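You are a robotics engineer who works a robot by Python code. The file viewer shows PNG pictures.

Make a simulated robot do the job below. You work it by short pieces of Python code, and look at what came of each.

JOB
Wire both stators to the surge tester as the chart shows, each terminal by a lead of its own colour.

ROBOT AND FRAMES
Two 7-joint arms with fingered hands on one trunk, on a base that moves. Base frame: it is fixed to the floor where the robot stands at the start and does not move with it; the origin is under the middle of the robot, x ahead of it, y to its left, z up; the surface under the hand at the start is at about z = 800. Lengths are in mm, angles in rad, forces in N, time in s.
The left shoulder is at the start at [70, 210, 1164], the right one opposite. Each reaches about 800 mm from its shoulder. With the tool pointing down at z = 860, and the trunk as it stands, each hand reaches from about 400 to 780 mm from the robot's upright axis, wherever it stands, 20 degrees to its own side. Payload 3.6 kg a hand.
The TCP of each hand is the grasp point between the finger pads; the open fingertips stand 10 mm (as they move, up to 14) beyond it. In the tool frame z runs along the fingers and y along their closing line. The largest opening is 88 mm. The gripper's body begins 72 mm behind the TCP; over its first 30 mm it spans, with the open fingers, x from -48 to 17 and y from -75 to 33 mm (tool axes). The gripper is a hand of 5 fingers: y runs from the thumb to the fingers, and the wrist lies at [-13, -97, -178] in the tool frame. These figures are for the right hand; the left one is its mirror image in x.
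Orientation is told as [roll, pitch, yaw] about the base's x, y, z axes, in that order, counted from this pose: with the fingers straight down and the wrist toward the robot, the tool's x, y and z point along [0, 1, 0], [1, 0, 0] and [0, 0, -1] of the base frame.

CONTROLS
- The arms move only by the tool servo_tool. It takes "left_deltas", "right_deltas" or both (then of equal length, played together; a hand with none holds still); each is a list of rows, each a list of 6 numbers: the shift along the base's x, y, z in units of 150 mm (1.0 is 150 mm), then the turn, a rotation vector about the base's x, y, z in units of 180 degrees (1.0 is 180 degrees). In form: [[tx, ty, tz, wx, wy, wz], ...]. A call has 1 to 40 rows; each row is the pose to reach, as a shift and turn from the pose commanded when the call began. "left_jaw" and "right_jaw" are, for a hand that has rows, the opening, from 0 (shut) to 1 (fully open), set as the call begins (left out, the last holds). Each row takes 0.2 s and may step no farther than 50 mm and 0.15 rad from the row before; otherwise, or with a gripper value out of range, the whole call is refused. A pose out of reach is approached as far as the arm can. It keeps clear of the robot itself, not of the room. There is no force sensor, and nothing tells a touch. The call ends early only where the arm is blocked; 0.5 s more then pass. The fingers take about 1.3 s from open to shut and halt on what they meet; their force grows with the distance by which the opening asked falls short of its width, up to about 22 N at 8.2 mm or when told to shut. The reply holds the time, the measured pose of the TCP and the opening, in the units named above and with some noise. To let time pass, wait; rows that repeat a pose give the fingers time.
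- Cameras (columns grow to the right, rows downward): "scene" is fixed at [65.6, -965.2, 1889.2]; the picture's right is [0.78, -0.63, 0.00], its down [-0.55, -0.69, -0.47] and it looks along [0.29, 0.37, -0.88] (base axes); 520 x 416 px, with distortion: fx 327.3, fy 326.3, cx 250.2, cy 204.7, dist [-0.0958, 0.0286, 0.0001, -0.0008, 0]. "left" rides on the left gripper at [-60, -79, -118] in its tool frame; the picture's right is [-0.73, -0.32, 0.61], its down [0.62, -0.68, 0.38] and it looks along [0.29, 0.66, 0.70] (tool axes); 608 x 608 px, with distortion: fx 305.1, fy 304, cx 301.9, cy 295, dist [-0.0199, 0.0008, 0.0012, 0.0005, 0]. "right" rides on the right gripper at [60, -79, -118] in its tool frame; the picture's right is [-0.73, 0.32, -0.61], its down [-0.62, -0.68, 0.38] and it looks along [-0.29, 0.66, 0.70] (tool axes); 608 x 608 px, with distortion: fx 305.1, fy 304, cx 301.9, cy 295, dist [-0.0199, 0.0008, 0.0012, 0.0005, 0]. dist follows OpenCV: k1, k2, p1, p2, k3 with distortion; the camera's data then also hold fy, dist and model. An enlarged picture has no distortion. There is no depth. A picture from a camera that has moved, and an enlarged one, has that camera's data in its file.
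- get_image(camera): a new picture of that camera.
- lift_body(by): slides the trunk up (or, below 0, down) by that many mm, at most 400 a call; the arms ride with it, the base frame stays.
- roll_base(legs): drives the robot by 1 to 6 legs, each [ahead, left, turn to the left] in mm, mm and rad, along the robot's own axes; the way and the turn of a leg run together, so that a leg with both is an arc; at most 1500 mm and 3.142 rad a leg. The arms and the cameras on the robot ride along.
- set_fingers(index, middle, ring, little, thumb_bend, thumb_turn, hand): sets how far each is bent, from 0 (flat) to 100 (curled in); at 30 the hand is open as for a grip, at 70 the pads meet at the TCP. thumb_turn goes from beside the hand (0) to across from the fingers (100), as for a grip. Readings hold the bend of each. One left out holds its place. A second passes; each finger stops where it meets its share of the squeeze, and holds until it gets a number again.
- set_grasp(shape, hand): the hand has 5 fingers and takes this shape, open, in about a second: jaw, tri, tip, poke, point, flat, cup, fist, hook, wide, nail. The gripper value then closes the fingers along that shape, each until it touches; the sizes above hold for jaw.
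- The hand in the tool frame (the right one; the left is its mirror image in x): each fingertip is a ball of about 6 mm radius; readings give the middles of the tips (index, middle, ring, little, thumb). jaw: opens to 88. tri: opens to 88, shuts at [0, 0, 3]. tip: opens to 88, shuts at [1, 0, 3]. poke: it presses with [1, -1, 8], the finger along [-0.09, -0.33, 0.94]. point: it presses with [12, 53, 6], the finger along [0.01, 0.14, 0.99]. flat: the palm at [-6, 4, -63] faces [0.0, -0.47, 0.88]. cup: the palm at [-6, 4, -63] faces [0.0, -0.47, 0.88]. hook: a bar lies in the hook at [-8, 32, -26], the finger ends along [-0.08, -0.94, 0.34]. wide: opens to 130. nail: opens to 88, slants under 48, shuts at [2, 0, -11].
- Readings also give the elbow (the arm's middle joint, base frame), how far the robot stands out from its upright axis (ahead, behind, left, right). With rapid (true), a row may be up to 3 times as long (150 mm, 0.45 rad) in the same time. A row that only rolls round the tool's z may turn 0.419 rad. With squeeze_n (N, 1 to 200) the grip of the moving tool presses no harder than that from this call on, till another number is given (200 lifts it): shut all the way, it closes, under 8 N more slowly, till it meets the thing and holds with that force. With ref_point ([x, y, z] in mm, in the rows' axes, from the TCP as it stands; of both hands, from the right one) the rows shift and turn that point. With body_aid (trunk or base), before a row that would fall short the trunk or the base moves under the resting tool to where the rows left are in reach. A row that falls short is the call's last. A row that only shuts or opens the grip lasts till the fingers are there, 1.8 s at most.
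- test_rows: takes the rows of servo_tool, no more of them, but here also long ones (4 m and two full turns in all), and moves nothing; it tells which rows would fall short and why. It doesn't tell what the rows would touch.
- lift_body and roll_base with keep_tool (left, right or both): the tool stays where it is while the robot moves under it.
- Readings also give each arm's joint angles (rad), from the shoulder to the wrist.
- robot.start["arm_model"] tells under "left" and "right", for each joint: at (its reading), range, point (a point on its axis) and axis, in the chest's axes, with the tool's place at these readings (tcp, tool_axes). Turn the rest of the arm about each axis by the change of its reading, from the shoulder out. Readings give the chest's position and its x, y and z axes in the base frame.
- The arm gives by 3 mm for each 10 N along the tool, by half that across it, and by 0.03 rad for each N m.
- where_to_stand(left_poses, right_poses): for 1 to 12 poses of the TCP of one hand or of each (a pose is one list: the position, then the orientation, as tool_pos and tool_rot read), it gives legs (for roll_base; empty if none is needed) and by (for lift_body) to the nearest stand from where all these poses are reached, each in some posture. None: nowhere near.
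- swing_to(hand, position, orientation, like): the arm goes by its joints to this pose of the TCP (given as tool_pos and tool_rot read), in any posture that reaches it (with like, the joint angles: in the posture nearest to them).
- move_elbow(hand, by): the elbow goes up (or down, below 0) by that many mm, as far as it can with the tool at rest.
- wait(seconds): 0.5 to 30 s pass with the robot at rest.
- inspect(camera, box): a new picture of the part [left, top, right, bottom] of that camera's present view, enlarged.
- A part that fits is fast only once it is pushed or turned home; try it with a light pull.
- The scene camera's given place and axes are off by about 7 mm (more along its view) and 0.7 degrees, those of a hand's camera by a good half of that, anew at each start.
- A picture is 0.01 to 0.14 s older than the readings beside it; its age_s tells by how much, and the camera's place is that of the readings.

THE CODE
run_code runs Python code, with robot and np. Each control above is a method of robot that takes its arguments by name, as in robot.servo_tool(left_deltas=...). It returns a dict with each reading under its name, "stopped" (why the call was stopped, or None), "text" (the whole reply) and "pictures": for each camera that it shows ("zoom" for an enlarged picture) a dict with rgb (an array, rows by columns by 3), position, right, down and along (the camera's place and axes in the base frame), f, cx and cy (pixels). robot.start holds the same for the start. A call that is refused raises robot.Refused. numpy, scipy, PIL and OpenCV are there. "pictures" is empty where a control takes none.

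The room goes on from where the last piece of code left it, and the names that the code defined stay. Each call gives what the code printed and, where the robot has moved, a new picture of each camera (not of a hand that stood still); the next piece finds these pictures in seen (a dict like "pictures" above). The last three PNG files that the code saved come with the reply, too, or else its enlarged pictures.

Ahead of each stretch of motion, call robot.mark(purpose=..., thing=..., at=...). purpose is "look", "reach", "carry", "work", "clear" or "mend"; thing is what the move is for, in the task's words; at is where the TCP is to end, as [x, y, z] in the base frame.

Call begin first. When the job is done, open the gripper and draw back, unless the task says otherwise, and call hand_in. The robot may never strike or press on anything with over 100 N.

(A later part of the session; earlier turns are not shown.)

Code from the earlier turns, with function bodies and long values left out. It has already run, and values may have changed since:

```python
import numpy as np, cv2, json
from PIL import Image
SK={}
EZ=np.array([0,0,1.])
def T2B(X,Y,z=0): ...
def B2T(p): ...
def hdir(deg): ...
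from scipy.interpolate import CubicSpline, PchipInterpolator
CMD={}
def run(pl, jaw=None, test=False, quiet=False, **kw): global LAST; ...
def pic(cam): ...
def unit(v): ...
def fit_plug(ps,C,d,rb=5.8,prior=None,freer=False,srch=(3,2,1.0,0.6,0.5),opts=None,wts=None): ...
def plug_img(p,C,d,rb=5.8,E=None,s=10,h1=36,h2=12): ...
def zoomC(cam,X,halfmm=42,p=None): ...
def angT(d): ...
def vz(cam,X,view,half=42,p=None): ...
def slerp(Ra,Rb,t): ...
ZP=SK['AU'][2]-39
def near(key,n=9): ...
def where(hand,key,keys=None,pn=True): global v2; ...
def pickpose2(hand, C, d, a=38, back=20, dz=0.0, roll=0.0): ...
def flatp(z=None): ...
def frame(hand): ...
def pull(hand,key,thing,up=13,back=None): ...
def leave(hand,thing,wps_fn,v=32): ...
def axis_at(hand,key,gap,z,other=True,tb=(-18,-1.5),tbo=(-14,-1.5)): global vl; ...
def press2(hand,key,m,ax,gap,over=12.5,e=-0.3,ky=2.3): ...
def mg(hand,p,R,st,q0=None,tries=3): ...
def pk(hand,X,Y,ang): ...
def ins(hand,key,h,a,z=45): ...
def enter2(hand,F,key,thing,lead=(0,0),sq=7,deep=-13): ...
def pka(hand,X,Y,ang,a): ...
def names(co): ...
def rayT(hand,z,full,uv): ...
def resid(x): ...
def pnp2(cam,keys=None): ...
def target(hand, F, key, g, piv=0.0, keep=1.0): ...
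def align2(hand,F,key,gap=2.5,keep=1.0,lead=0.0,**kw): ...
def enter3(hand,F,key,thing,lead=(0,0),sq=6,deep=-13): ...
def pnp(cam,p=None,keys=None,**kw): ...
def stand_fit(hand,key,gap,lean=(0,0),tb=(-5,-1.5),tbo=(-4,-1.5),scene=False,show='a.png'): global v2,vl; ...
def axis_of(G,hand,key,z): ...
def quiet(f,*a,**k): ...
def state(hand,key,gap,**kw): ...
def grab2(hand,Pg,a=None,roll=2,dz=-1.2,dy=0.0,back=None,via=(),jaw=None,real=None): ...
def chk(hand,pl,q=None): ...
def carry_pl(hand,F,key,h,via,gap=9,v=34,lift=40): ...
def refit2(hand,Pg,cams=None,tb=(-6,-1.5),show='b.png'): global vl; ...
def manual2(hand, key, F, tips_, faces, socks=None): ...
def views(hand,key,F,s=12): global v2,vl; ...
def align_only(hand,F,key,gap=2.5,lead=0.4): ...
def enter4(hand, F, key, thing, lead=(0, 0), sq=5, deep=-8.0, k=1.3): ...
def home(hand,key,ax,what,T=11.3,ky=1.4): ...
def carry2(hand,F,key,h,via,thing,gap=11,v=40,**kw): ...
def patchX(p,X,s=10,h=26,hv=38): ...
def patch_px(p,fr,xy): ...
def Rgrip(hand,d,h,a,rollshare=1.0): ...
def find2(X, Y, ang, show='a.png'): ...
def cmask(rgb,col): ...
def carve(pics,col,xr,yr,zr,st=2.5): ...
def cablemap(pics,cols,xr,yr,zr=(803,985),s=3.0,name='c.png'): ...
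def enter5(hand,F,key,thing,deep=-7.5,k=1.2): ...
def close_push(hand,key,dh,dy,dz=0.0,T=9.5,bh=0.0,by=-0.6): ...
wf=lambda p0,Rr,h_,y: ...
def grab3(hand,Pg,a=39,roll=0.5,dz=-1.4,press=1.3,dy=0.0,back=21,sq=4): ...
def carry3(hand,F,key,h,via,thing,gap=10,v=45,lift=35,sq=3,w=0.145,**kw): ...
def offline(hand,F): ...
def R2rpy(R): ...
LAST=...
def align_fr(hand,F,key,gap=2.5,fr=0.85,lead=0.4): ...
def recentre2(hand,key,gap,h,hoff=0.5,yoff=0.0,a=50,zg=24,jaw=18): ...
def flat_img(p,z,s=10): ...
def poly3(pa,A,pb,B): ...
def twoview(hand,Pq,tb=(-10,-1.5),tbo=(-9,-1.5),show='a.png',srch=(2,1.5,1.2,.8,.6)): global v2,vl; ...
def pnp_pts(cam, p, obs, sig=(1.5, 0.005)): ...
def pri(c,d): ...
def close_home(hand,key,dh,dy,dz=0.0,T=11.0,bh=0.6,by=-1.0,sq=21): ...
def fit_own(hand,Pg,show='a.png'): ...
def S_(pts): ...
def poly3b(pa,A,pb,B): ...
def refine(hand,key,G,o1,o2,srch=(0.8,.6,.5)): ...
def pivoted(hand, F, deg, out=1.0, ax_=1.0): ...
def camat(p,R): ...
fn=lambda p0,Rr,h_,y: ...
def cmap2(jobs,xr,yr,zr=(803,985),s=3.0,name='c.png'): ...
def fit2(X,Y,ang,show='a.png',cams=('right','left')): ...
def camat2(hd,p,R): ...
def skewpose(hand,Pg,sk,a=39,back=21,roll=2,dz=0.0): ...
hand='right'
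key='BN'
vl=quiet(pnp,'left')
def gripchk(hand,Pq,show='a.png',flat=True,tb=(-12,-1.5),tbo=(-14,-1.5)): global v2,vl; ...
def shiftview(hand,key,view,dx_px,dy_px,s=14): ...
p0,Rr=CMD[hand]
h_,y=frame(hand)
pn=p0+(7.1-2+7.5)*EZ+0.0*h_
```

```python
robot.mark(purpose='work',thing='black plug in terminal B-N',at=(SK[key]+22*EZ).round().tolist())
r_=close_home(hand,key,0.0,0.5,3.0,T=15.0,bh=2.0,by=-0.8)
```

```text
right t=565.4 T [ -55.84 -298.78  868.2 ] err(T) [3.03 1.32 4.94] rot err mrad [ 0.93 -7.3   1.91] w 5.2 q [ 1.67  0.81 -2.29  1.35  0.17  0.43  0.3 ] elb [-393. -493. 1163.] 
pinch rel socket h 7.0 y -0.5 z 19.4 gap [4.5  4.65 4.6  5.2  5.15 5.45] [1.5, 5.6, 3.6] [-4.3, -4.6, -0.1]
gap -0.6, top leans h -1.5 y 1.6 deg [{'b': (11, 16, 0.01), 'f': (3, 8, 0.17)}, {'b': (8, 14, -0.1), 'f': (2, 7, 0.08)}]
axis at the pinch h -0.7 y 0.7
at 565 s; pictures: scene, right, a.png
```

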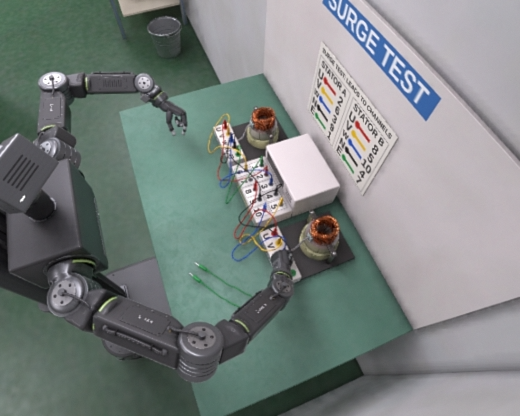

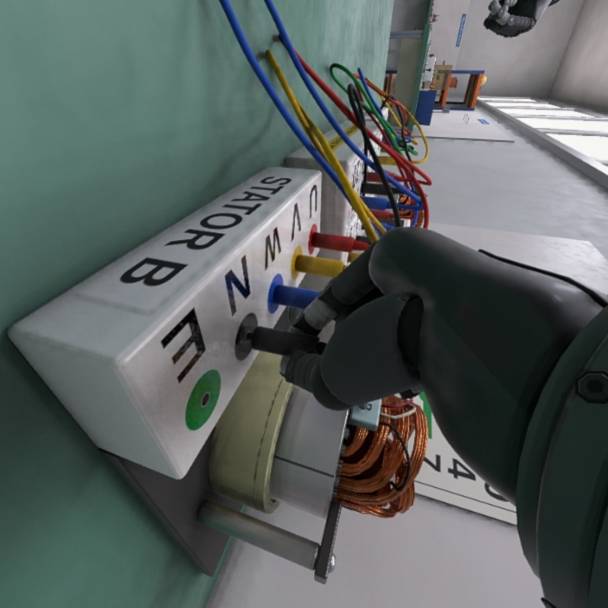

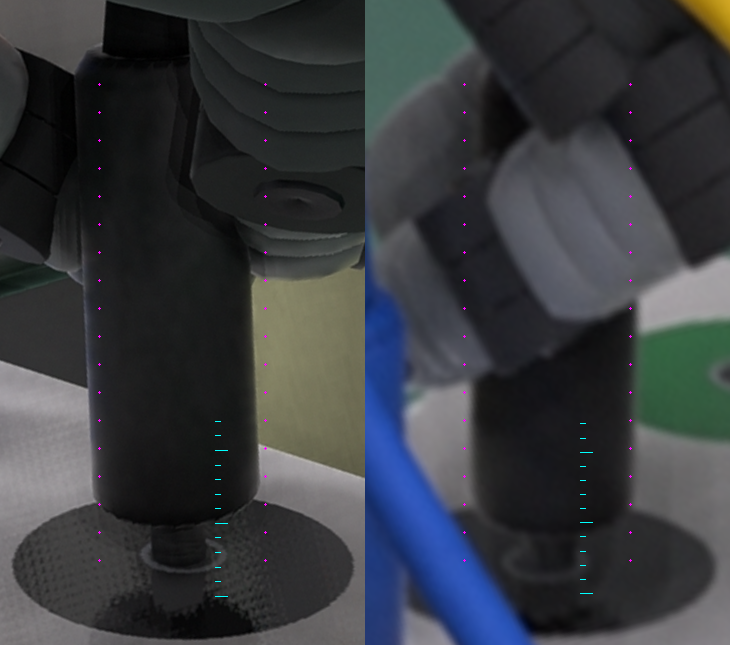

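```python
robot.mark(purpose='mend',thing='black plug in terminal B-N',at=(SK[key]+29*EZ).round().tolist())
p0,Rr=CMD[hand]; h_,y=frame(hand)
pn=p0+14.0*EZ-3.2*h_+0.8*y
quiet(run,{hand:[(p0+6*EZ,Rr),(p0+10*EZ-1.5*h_+0.4*y,Rr),(pn,Rr)]},jaw={hand:17/88})
r_=quiet(state,hand,key,4)
```

```text
right t=566.7 T [ -62.6  -300.64  875.4 ] err(T) [-0.44 -0.86 -1.86] rot err mrad [0.41 1.9  4.94] w 15.7 q [ 1.71  0.83 -2.32  1.41  0.15  0.41  0.33] elb [-399. -498. 1172.] 
pinch rel socket h -0.1 y -0.1 z 27.0 gap [5.05 5.1  5.05 5.1  0.25 0.15] [0.3, 15.2, 4.1] [-0.3, -15.4, 2.7]
gap 4.9, top leans h 1.2 y 1.3 deg [{'b': (26, 26, 0.02), 'f': (8, 8, 0.01)}, {'b': (15, 26, -0.12), 'f': (8, 8, -0.04)}]
axis at the pinch h 0.6 y 0.7
at 567 s; pictures: scene, right, a.png
```

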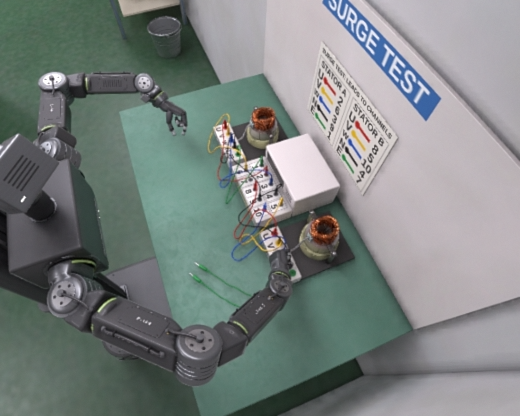

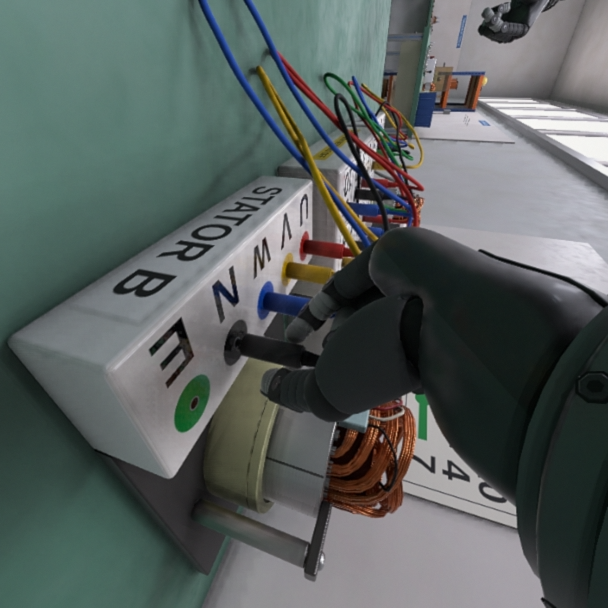

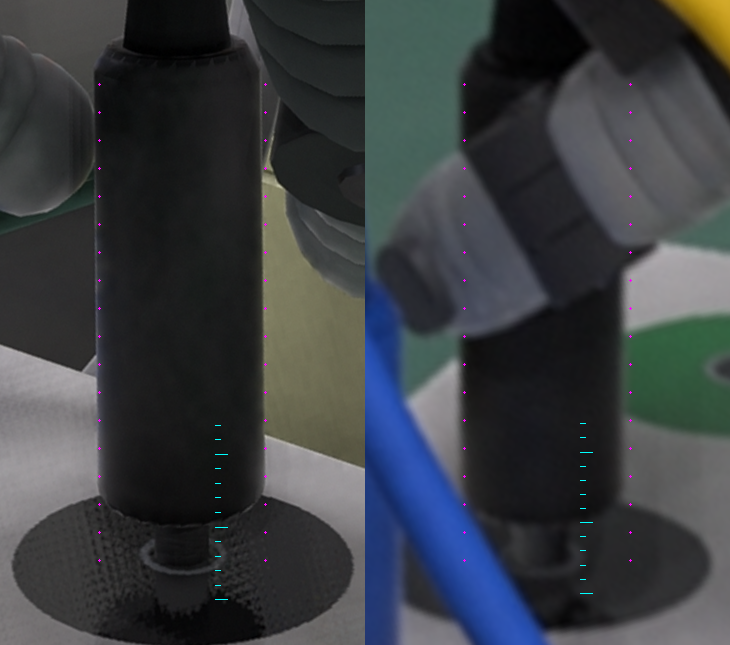

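```python
robot.mark(purpose='work',thing='black plug in terminal B-N',at=(SK[key]+22*EZ).round().tolist())
r_=close_home(hand,key,0.8,0.3,1.0,T=14.5,bh=0.6,by=-1.0)
```

```text
right t=568.5 T [ -62.85 -300.83  868.5 ] err(T) [-2.18 -0.56  4.74] rot err mrad [-0.2  -8.13  5.91] w 3.6 q [ 1.67  0.83 -2.29  1.38  0.15  0.42  0.3 ] elb [-397. -498. 1163.] 
pinch rel socket h 0.4 y 0.4 z 20.2 gap [0.2  0.1  0.5  3.4  3.15 3.75] [1.1, 8.7, 4.0] [-1.9, -9.3, 1.4]
gap -0.3, top leans h 2.3 y 2.2 deg [{'b': (17, 18, 0.01), 'f': (7, 7, 0.01)}, {'b': (6, 18, -0.3), 'f': (0, 3, -0.64)}]
axis at the pinch h 1.1 y 1.0
at 568 s; pictures: scene, right, a.png
```

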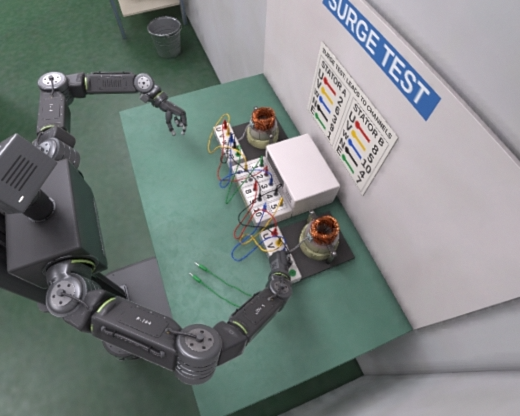

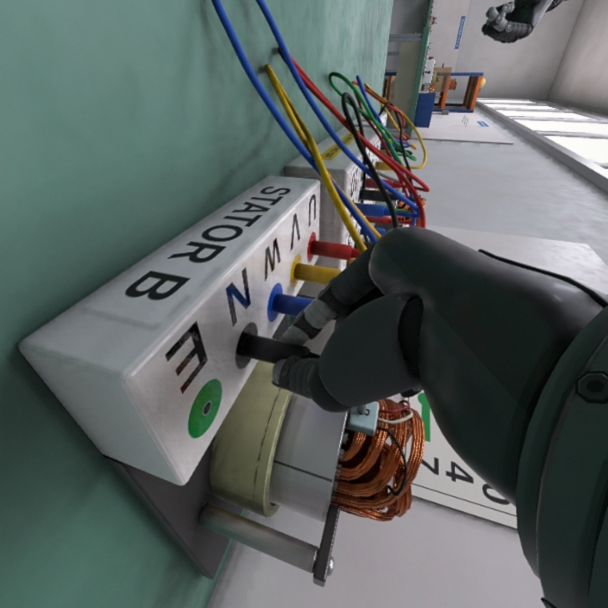

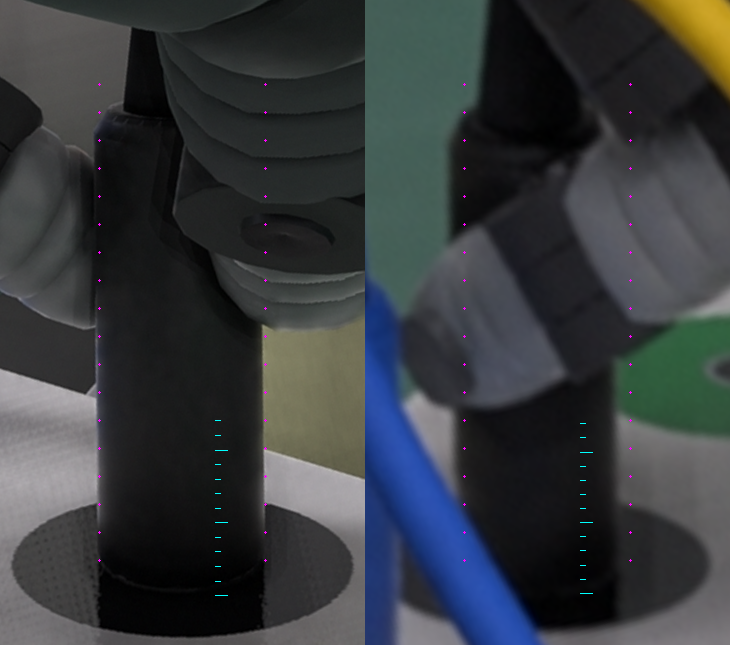

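```python
h_,y=frame(hand)
m=quiet(pull,hand,key,'black plug in terminal B-N',up=10,back=0.6*y)
```

```text
right t=569.8 T [ -62.77 -299.44  871.7 ] err(T) [-2.02  0.24 -2.06] rot err mrad [-0.07 -1.06  4.93] w 4.1 q [ 1.7   0.83 -2.31  1.4   0.15  0.41  0.32] elb [-398. -499. 1167.] 
pinch rel socket h 0.4 y 0.4 z 22.7 gap [-0.    0.05  0.1   2.05  0.15  3.65] [1.1, 8.7, 4.0] [-0.1, -9.8, 2.8]
at 570 s; pictures: scene, c.png
```

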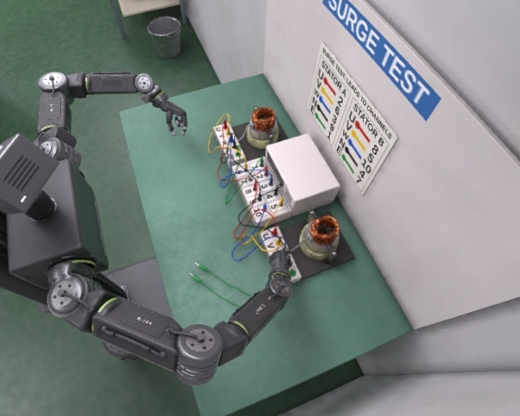

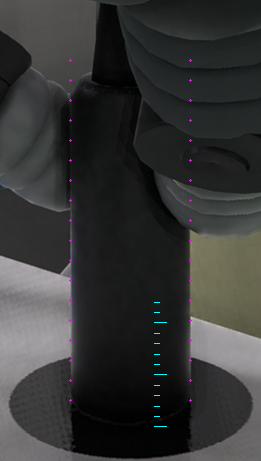

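```python
p0,Rr=CMD[hand]
quiet(run,{hand:[(p0+3*EZ,Rr)]},squeeze_n=6)
m=quiet(where,hand,key)
ims=[]
for X,Y,a in ((-341,-186,124),(-371,-215,122)):
    C=T2B(X,Y,ZP); d=hdir(a); ps=[zoomC('scene',C-10*d),vz('left',C-10*d,vl,45)]
    G=fit_plug(ps,C,d,rb=5.9,prior=flatp()); print(B2T(G['C']),round(angT(G['d']),1),G['info'])
    ims.append(np.hstack([plug_img(q,G['C'],G['d'],5.9,E,h1=45,h2=12) for q,E in zip(ps,G['E'])]))
Image.fromarray(np.vstack(ims)).save('a.png')
z=robot.inspect(camera='scene',box=[170,130,330,330]); Image.fromarray(z['pictures']['zoom']['rgb']).save('b.png')
Image.fromarray(pic('left')['rgb']).save('c.png')
```

```text
right t=571.5 T [ -61.24 -300.62  875.3 ] err(T) [-0.48 -0.95 -1.46] rot err mrad [-0.58  2.06  5.94] w 3.2 q [ 1.71  0.83 -2.31  1.4   0.14  0.41  0.33] elb [-395. -501. 1169.] 
pinch rel socket h 1.1 y -0.4 z 26.2 gap [4.15 0.45 3.35 2.95 1.35 4.05] [1.1, 8.7, 4.0] [2.1, -11.1, 2.2]
[-341.4  -186.24  806.89] 123.2 [{'b': (30, 30, 0.01), 'p': (14, 14, 0.03), 'f': (3, 5, 0.09)}, {'b': (15, 41, 0.3), 'p': (13, 26, 0.25), 'f': (7, 8, -0.03)}]
[-371.46 -215.5   806.93] 118.4 [{'b': (36, 36, -0.03), 'p': (14, 14, 0.01), 'f': (4, 5, -0.03)}, {}]
at 571 s; pictures: scene, right, a.png, b.png, c.png
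```

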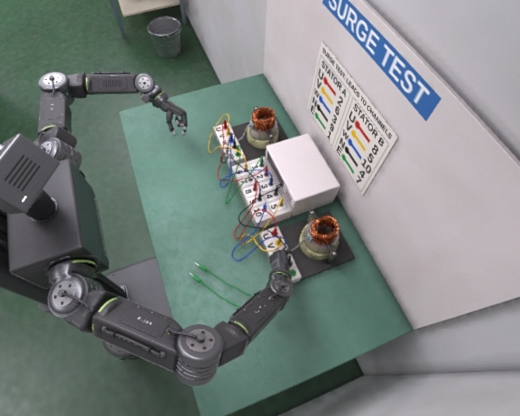

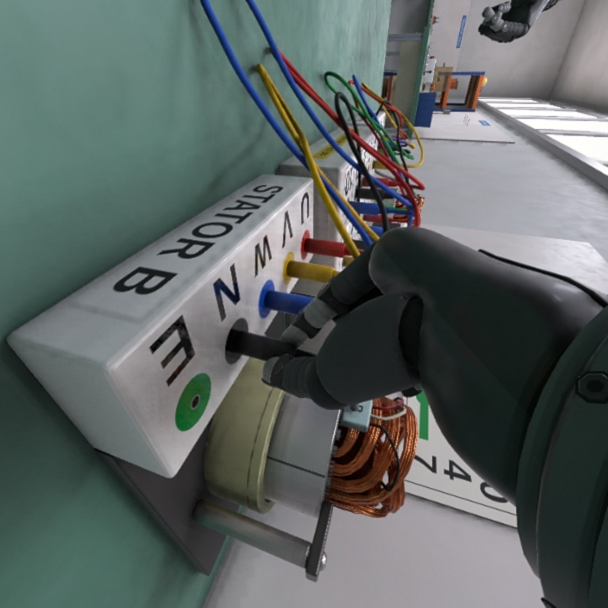

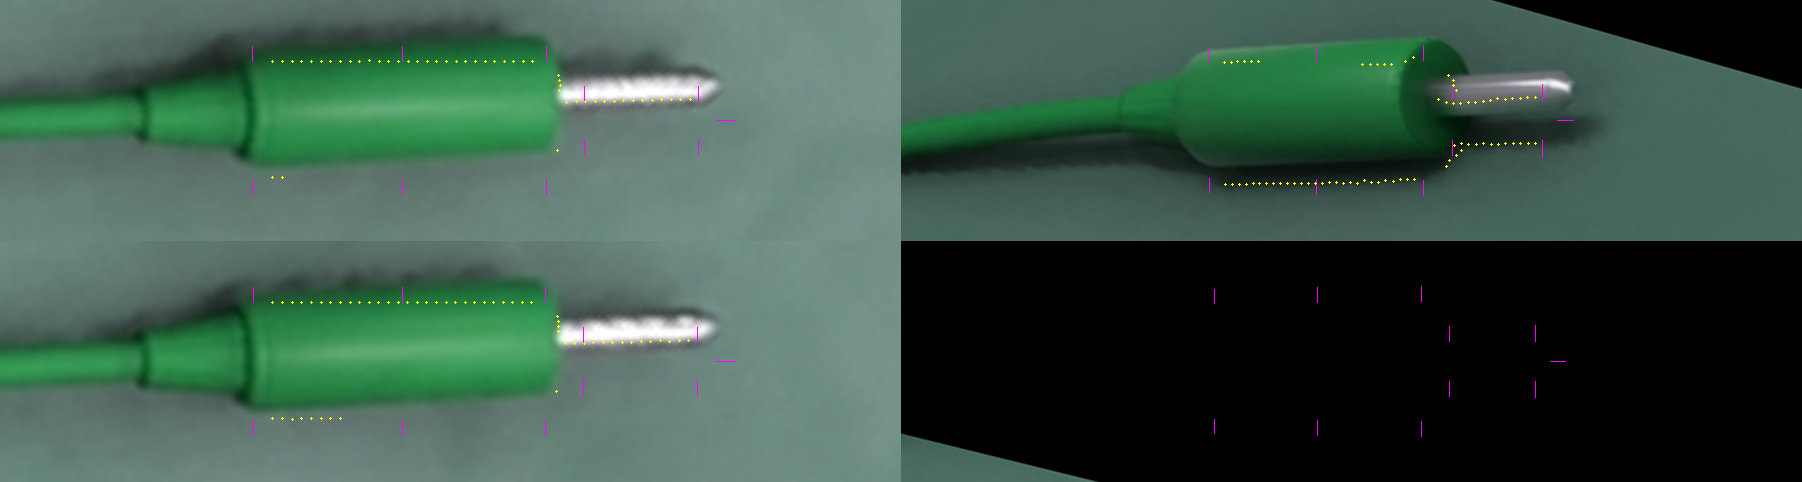

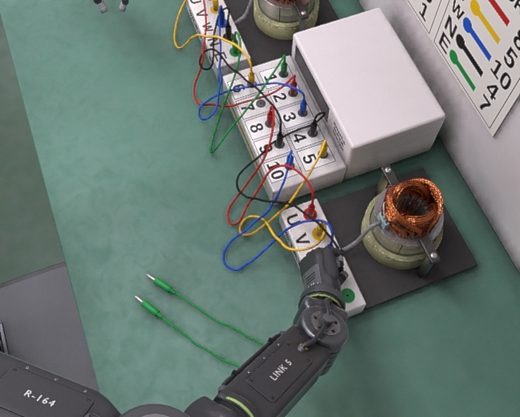

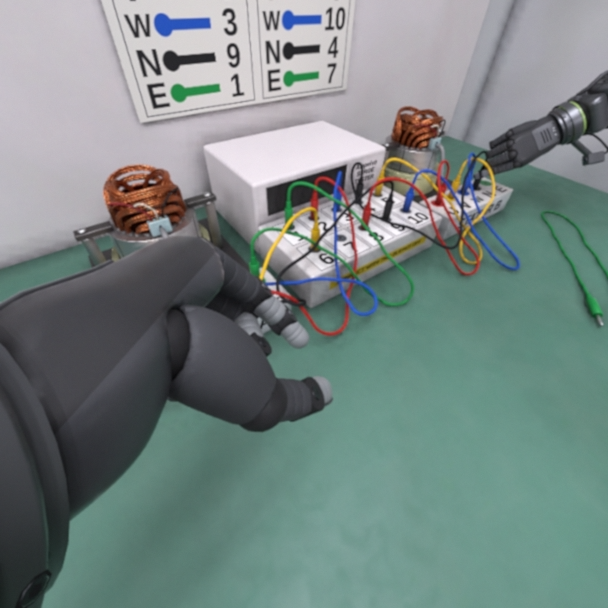

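```python
vl=quiet(pnp,'left')
X=SK['7']+35*EZ
zs=zoomC('scene',X,130); zl=vz('left',X,vl,130)
Image.fromarray(zs['rgb']).resize((1000,int(1000*zs['rgb'].shape[0]/zs['rgb'].shape[1]))).save('a.png'); Image.fromarray(zl['rgb']).resize((1000,1000)).save('b.png')
print(zs['rgb'].shape,zl['rgb'].shape)
cmap2([([zs,zl],['red','blue','green','yellow','black'],(-190,30),(-40,150))],(-190,30),(-60,170),s=4.0)
```

```text
(417, 520, 3) (608, 608, 3)
at 571 s; pictures: a.png, b.png, c.png
```

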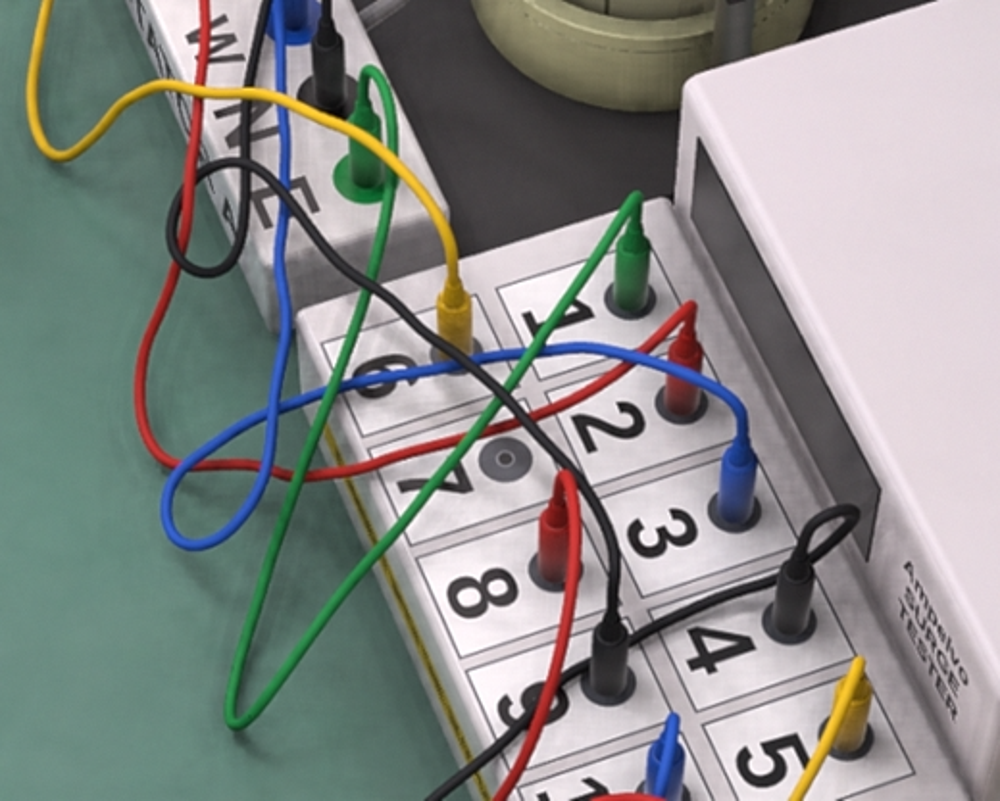

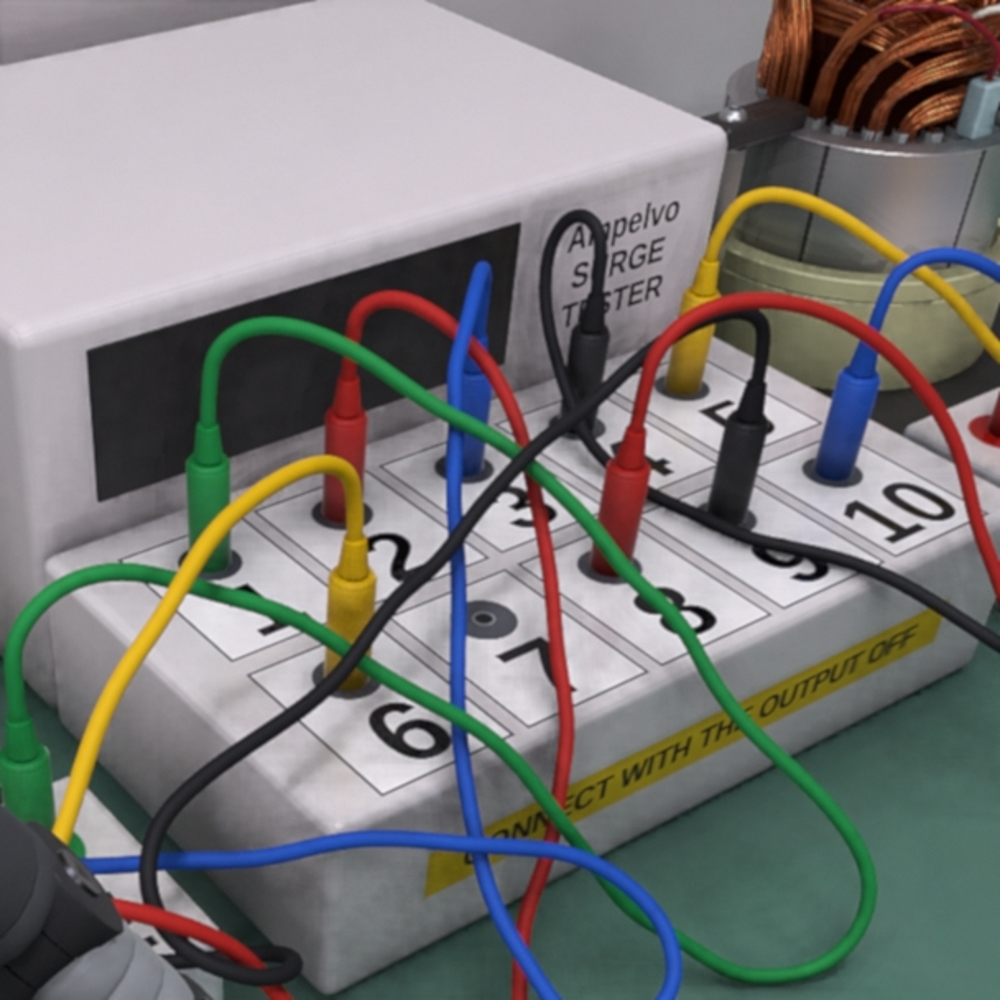

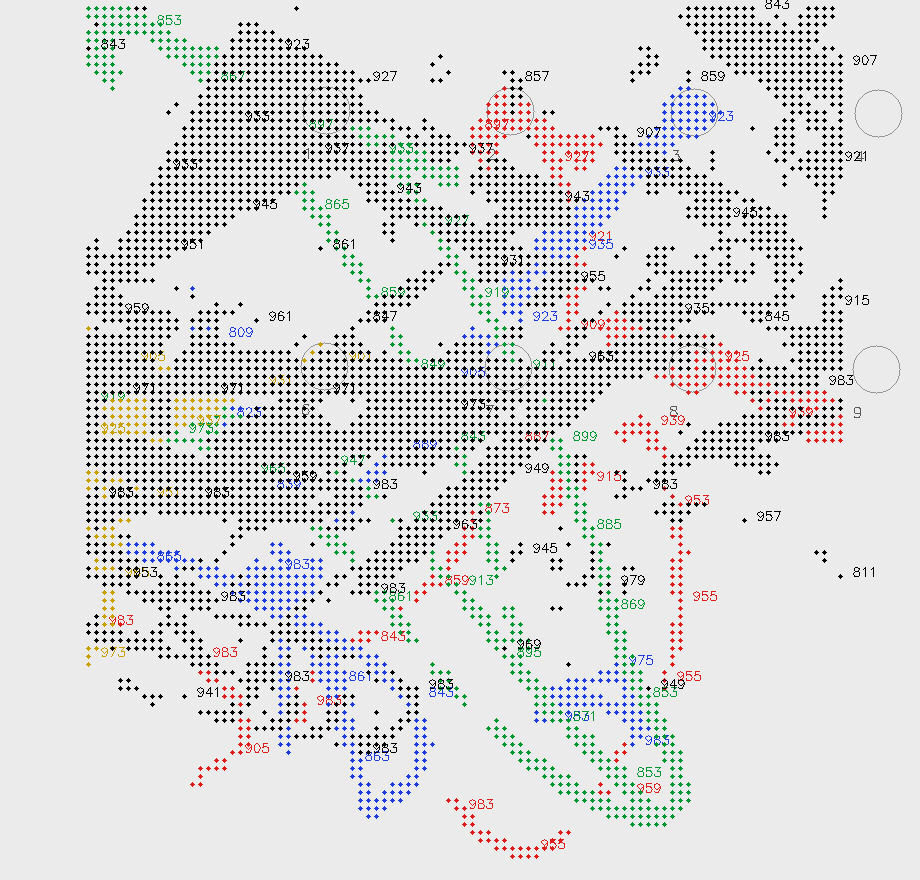

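```python
TR={'green':([(638,197),(620,225),(590,270),(560,318),(530,362),(500,402),(470,440),(440,475),(410,515),(380,550),(340,600),(300,655),(260,705),(237,725)],[(215,350),(245,325),(290,325),(350,352),(400,385),(450,413),(500,445),(540,478),(600,540),(650,595),(690,650),(750,735),(810,790),(855,845),(870,900),(850,950),(770,975)]),
'red':([(692,305),(660,335),(620,370),(570,400),(520,422),(470,437),(420,450),(370,465),(320,473),(270,467),(220,465),(170,462),(142,420)],[(360,315),(390,297),(430,310),(470,345),(505,390),(525,450),(540,520),(552,600),(562,690),(567,750),(555,830),(535,890),(520,960),(520,1000)]),
'blue':([(735,400),(700,378),(650,358),(590,348),(540,350),(480,360),(420,372),(360,385),(300,400),(250,420),(200,458),(168,500)],[(483,268),(470,310),(457,370),(455,450),(457,550),(458,650),(458,740),(468,830),(487,900),(510,950),(545,1000)]),
'black':([(613,560),(600,510),(570,470),(520,415),(470,365),(420,325),(370,287),(325,250),(290,200),(250,165)],[(762,335),(735,315),(680,330),(640,358),(590,405),(530,450),(480,510),(440,555),(390,610),(350,665),(300,705),(240,745),(180,800),(150,860)]),
'green2':([(372,70),(390,120),(388,200),(370,280),(345,360),(320,420),(295,490),(270,570),(245,650),(232,710)],[(15,660),(40,600),(110,570),(200,590),(300,620),(400,685),(480,735),(550,810),(610,890),(690,950),(770,975)]),
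'red8':([(568,475),(574,520),(572,580),(560,650),(540,720),(500,795)],[(640,420),(655,350),(710,305),(780,298),(850,320),(910,365),(950,430),(975,510),(998,590)])}
def ray_(p,uv,s):
    u,v=uv[0]/s,uv[1]/s; d=p['along']+(u-p['cx'])/p['f']*p['right']+(v-p['cy'])/p['f']*p['down']; return np.array(p['position'],float),unit(d)
def dense(pl,n=12):
    pl=np.array(pl,float); t=np.arange(len(pl)); return PchipInterpolator(t,pl)(np.linspace(0,len(pl)-1,len(pl)*n))
def tri2(o1,d1,o2,d2):
    A=np.c_[d1,-d2]; t=np.linalg.lstsq(A,o2-o1,rcond=None)[0]; a=o1+t[0]*d1; b=o2+t[1]*d2; return (a+b)/2,np.linalg.norm(a-b)
CAB={}
for k,(a,b) in TR.items():
    rb_=[ray_(zl,q,1000/608) for q in dense(b)]; out=[]
    for q in dense(a,2):
        o,d=ray_(zs,q,1000/520); rs=[tri2(o,d,*r) for r in rb_]; i=int(np.argmin([r[1] for r in rs]))
        if rs[i][1]<0.8: out.append(B2T(rs[i][0]))
    CAB[k]=np.array(out); print(k,[tuple(x) for x in np.round(out).astype(int).tolist()])
print(B2T(SK['7']))
```

```text
green [(1, 82, 927), (-4, 77, 930), (-10, 72, 930), (-16, 67, 929), (-24, 63, 926), (-31, 58, 923), (-37, 54, 919), (-44, 49, 916), (-51, 45, 913), (-57, 41, 911), (-63, 38, 907), (-70, 35, 904), (-75, 33, 900), (-81, 31, 896), (-87, 29, 892), (-93, 26, 888), (-99, 24, 884), (-105, 22, 879), (-111, 20, 874), (-117, 19, 868), (-133, 13, 855), (-141, 9, 849), (-150, 5, 844), (-159, 2, 837), (-166, 0, 831), (-167, 15, 798), (-174, 2, 819)]
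red [(-6, 34, 926), (-13, 31, 925), (-20, 28, 923), (-27, 26, 920), (-36, 25, 916), (-44, 26, 912), (-51, 28, 907), (-59, 30, 902), (-66, 33, 897), (-73, 37, 891), (-80, 40, 886), (-87, 44, 881), (-94, 48, 875), (-101, 52, 869), (-108, 56, 863), (-115, 61, 858), (-122, 67, 851), (-128, 75, 845), (-134, 85, 835), (-140, 93, 828), (-147, 99, 825)]
blue [(0, -1, 924), (-9, 7, 929), (-14, 12, 932), (-20, 19, 930), (-26, 27, 927), (-33, 35, 922), (-39, 40, 918), (-45, 45, 914), (-52, 50, 909), (-60, 56, 903), (-69, 62, 896), (-77, 67, 889), (-85, 73, 882), (-93, 79, 875), (-101, 85, 867), (-110, 91, 860), (-119, 95, 853), (-126, 98, 848), (-134, 100, 843), (-144, 100, 836), (-153, 99, 830)]
black [(-59, -40, 922), (-57, -32, 923), (-56, -23, 923), (-56, -15, 922), (-58, -6, 920), (-58, 9, 913), (-62, 22, 913), (-66, 33, 913), (-66, 53, 900), (-69, 68, 893), (-74, 77, 894), (-74, 98, 876), (-83, 97, 893), (-86, 112, 885), (-92, 118, 890), (-95, 126, 892), (-97, 139, 890), (-93, 167, 866), (-100, 166, 881), (-106, 167, 891)]
green2 [(-59, 173, 913), (-59, 161, 917), (-61, 151, 915), (-65, 141, 911), (-69, 130, 905), (-75, 119, 900), (-83, 110, 894), (-97, 94, 879), (-104, 86, 873), (-110, 82, 867), (-117, 76, 859), (-124, 71, 850), (-130, 66, 839), (-137, 60, 829), (-153, 44, 811), (-161, 34, 806), (-167, 26, 803)]
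red8 [(-61, -8, 926), (-64, -19, 933), (-67, -27, 933), (-70, -35, 933), (-74, -44, 931), (-78, -52, 928), (-83, -59, 924), (-88, -67, 919), (-93, -73, 913), (-99, -78, 905), (-106, -82, 895), (-114, -85, 882)]
[-61.79  42.77 860.92]
at 571 s; pictures: none, as the robot has not moved
```

```python
best=None
for off in (-2.5,2.5):
    d=hdir(124.5); C=T2B(-341.4,-186.2,ZP)+off*np.cross(EZ,d); ps=[zoomC('scene',C-10*d),vz('left',C-10*d,vl,45)]
    G=fit_plug(ps,C,d,rb=5.9,prior=flatp(),srch=(2,1.5,1.0,.8,.6)); print(off,B2T(G['C']),round(angT(G['d']),1),G['info'])
    if off==2.5: Ga=G; ima=np.hstack([plug_img(q,G['C'],G['d'],5.9,E,h1=45,h2=12) for q,E in zip(ps,G['E'])])
    else: Gb=G; imb=np.hstack([plug_img(q,G['C'],G['d'],5.9,E,h1=45,h2=12) for q,E in zip(ps,G['E'])])
Image.fromarray(np.vstack([imb,ima])).save('a.png')
print(LAST['right_fingertips'])
```

```text
-2.5 [-339.38 -183.99  807.  ] 125.7 [{'b': (28, 28, -0.03), 'f': (3, 4, -0.07)}, {'b': (2, 37, -0.38), 'p': (15, 27, -0.04), 'f': (5, 8, -0.1)}]
2.5 [-343.32 -187.88  806.85] 125.5 [{'b': (51, 56, 0.01), 'p': (13, 27, -0.43), 'f': (8, 8, 0.09), 't': (1, 3, -0.26)}, {'b': (43, 56, 0.05), 'p': (18, 28, -0.05), 'f': (7, 7, -0.08), 't': (1, 3, -0.28)}]
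[[1.1, 8.7, 4.0], [-7.2, -1.9, -48.6], [-20.6, -4.6, -55.0], [-30.9, -4.7, -58.7], [2.1, -11.1, 2.2]]
at 571 s; pictures: a.png
```

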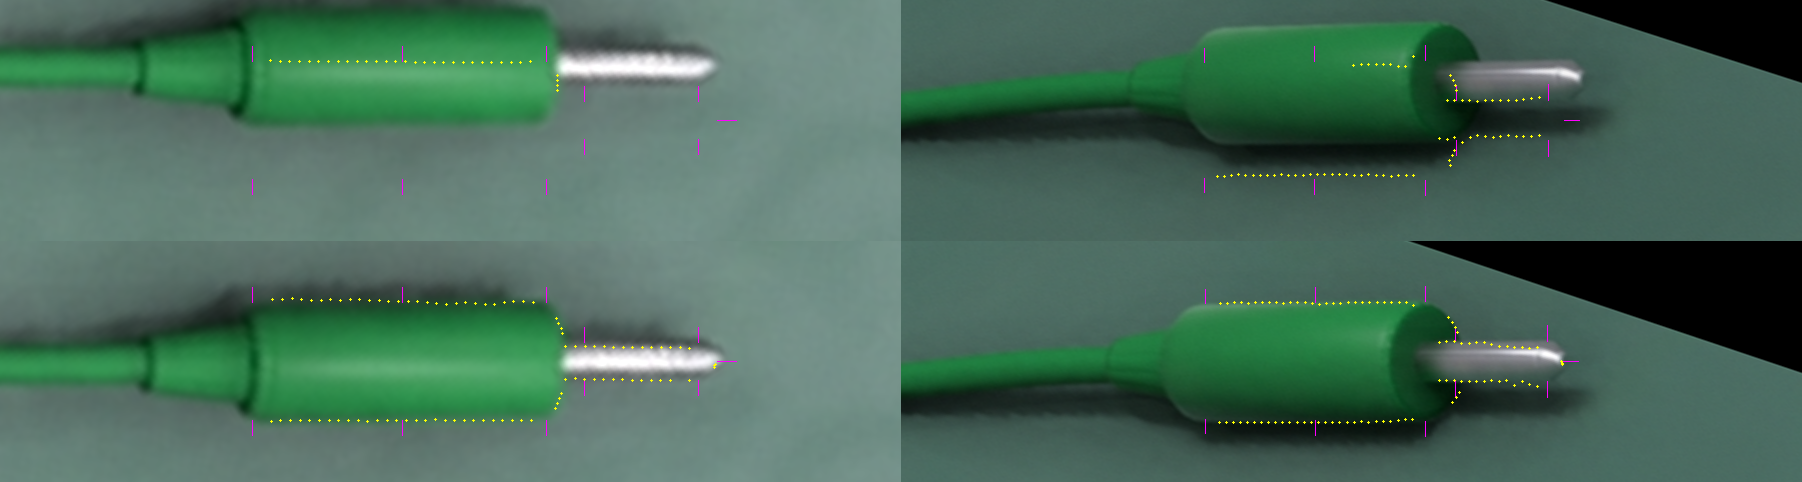

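```python
Pg=(Ga['C'],Ga['d']); pG,RG=pickpose2(hand,*Pg,a=38,back=20,roll=2.2,dz=-1.2)
quiet(leave,hand,'black plug in terminal B-N',lambda p0,Rr,h_,y:[(p0-80*h_+42*EZ-8*y,slerp(Rr,RG,0.08)),(T2B(-255,-275,935),slerp(Rr,RG,0.6)),(pG+45*EZ,RG)],v=38)
print(B2T(pG))
Pg2=quiet(refit2,hand,Pg,cams=['left'])
```

```text
17 rows: every row is in reach
right t=576.8 T [-331.46 -206.21  850.2 ] err(T) [-1.13 -0.76 -2.21] rot err mrad [-2.11 -0.04 -1.1 ] w 20.7 q [ 1.81  1.08 -2.5   2.14 -0.7   0.16  2.75] elb [-458. -548. 1172.] 
[-330.33 -205.45  807.41]
fit [-343.7  -188.08  806.85] 127.9 pitch -1.4 [{'b': (5, 10, 0.04), 'p': (10, 28, -0.33), 'f': (7, 8, 0.01)}, {'b': (51, 56, 0.06), 'p': (17, 28, -0.18), 'f': (8, 8, -0.04)}]
at 577 s; pictures: scene, right, b.png
```

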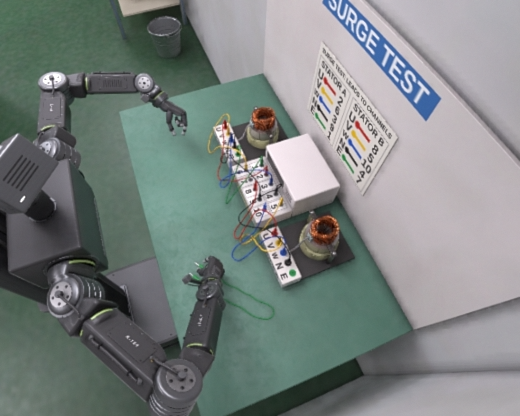

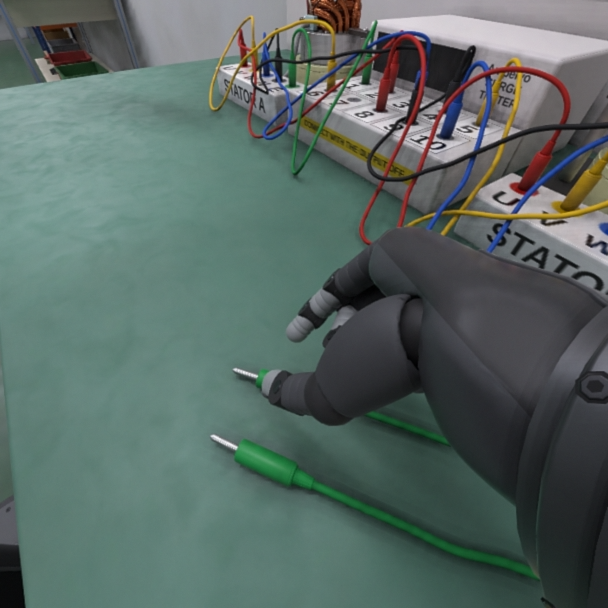

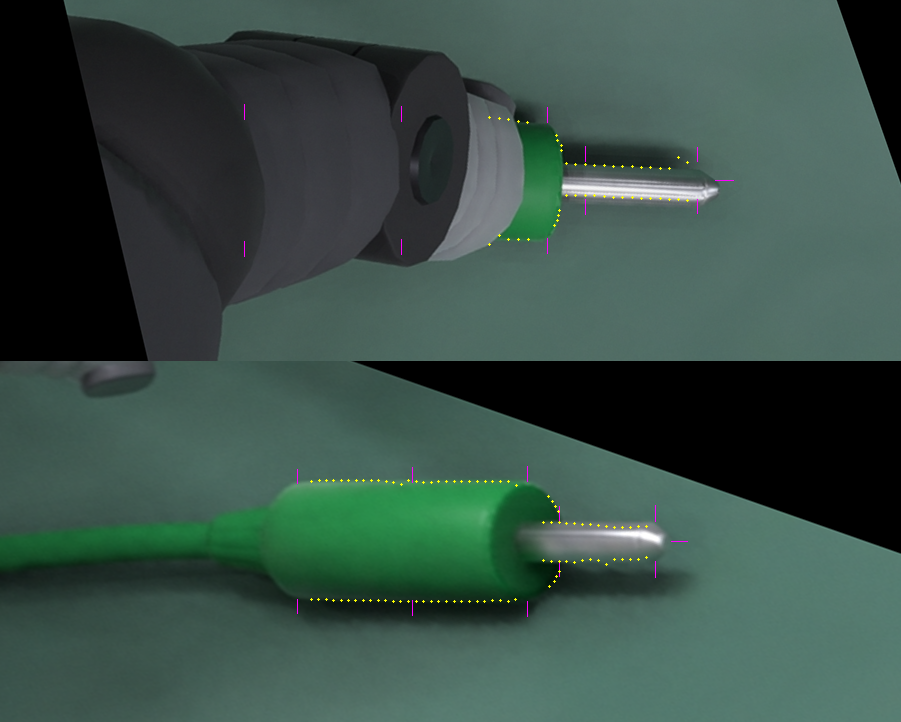

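```python
Pq=((Pg2[0]+Pg[0])/2,hdir(126.0)); Pq[0][2]=ZP
pG,RG=pickpose2(hand,*Pq,a=38,back=20,roll=2.2,dz=-1.2)
p0,Rr=CMD[hand]; print(B2T(p0),B2T(pG))
thing='green plug for channel 7'
robot.mark(purpose='reach',thing=thing,at=pG.round().tolist())
pl=[(p0+(pG-p0)*f,slerp(Rr,RG,min(1,1.3*f))) for f in (0.4,0.75,0.93,1.0)]
quiet(run,{hand:pl})
G=gripchk(hand,Pq,tb=(-6,-1.5))
```

```text
[-333.54 -206.03  852.16] [-330.37 -205.43  807.58]
right t=578.3 T [-326.1 -204.9  809.1] err(T) [4.27 0.53 1.52] rot err mrad [ -0.77 -11.2    1.8 ] w 18.5 q [ 1.56  1.05 -2.33  2.03 -0.67  0.16  2.63] elb [-449. -545. 1138.] 

[-343.31 -189.22  805.31] 132.6 pitch -0.2 [{'b': (5, 5, -0.04), 'f': (3, 4, 0.05)}, {'b': (12, 17, 0.01), 'f': (1, 1, -0.05)}] in hand [13.89 -4.29 16.69] [ 0.78 -0.11  0.61]
   index [0.8, 12.6, 3.3] back 20.3 side -14.8 above 2.0
   thumb [1.3, -13.0, 1.7] back 18.1 side 10.7 above 4.3
  grip 19.5 behind the face, off the line 2.4
at 578 s; pictures: scene, right, a.png
```

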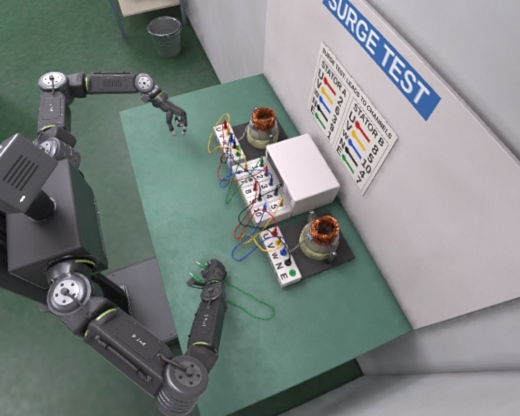

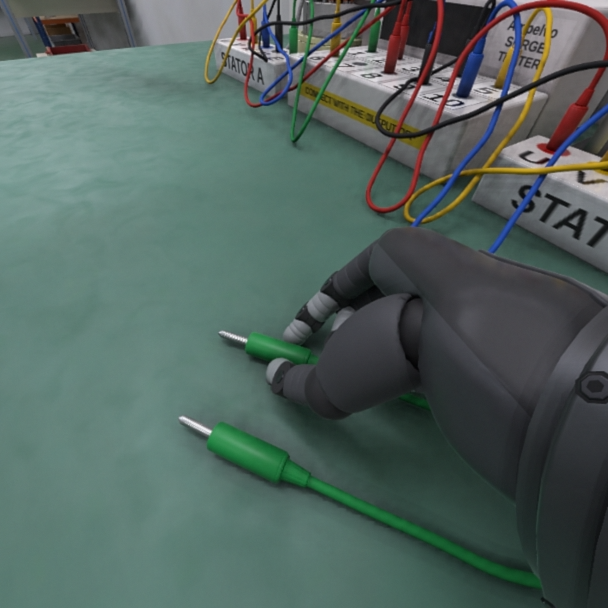

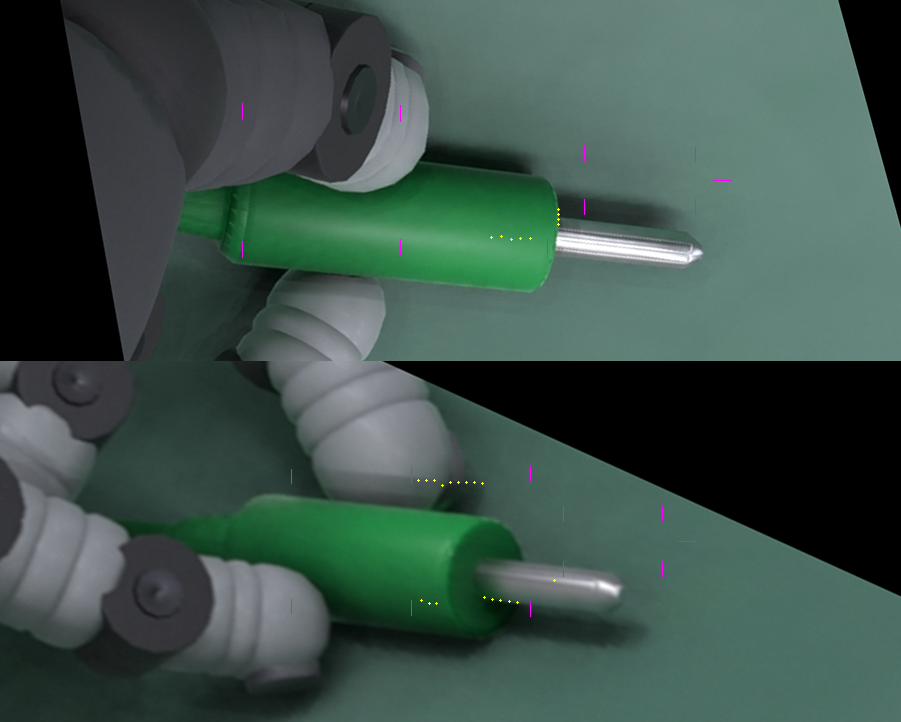

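```python
d=hdir(126.5); Pq=(T2B(-339.3,-186.0,ZP),d)
G=gripchk(hand,Pq,tb=(-6,-1.5),tbo=(-10,-1.5))
```

```text
[-338.9  -185.22  805.78] 125.7 pitch 0.2 [{'b': (10, 10, 0.04), 'f': (7, 8, 0.01)}, {'b': (17, 18, 0.02), 'f': (1, 1, -0.1)}] in hand [14.77  1.61 16.56] [0.79 0.01 0.61]
   index [0.8, 12.6, 3.3] back 19.1 side -11.2 above 1.7
   thumb [1.3, -13.0, 1.7] back 19.8 side 14.4 above 4.0
  grip 19.7 behind the face, off the line 2.0
at 578 s; pictures: a.png
```

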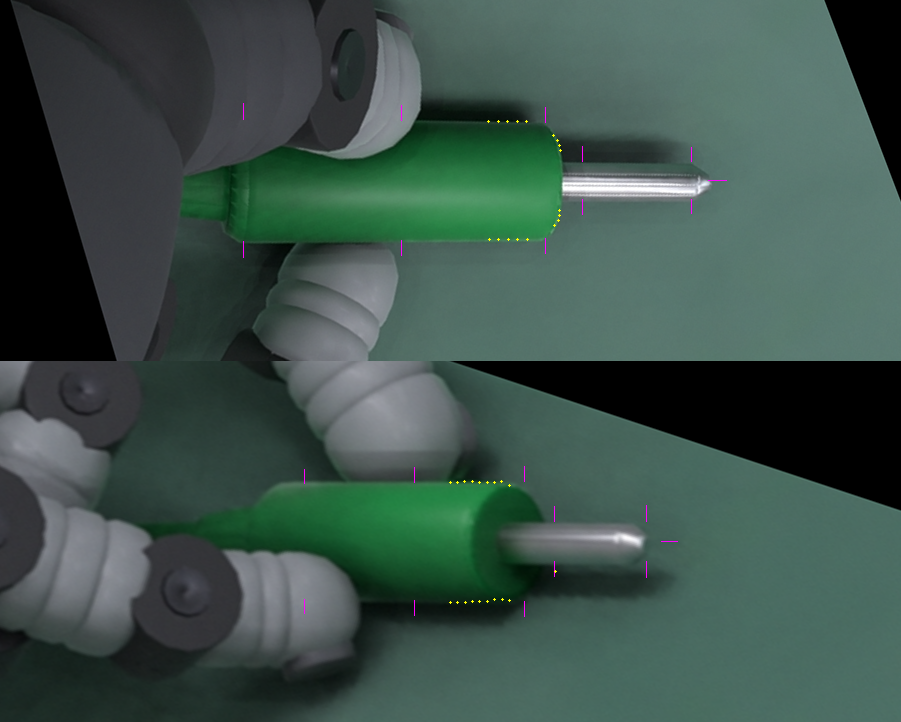

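```python
p0,Rr=CMD[hand]; pc=p0+2.6*hdir(36)
quiet(run,{hand:[(pc,Rr)]*3},jaw={hand:0},squeeze_n=4.5)
Pq=(G['C'],G['d']); G=gripchk(hand,Pq,tb=(-6,-1.5),tbo=(-10,-1.5))
```

```text
right t=579.2 T [-326.09 -203.32  809.  ] err(T) [2.18 0.58 1.42] rot err mrad [ 3.68 -8.68  5.63] w 15.3 q [ 1.54  1.05 -2.32  2.02 -0.66  0.17  2.62] elb [-451. -543. 1134.] 

[-338.77 -184.73  805.78] 125.9 pitch 0.2 [{'b': (10, 10, 0.06), 'f': (7, 8, 0.02)}, {'b': (18, 18, 0.0), 'f': (0, 5, -0.58)}] in hand [14.57  1.58 16.95] [0.79 0.   0.62]
   index [1.5, 10.7, 1.8] back 19.6 side -9.3 above 3.6
   thumb [0.9, -9.8, 0.6] back 20.9 side 11.2 above 4.8
  grip 19.8 behind the face, off the line 2.2
at 579 s; pictures: scene, a.png
```

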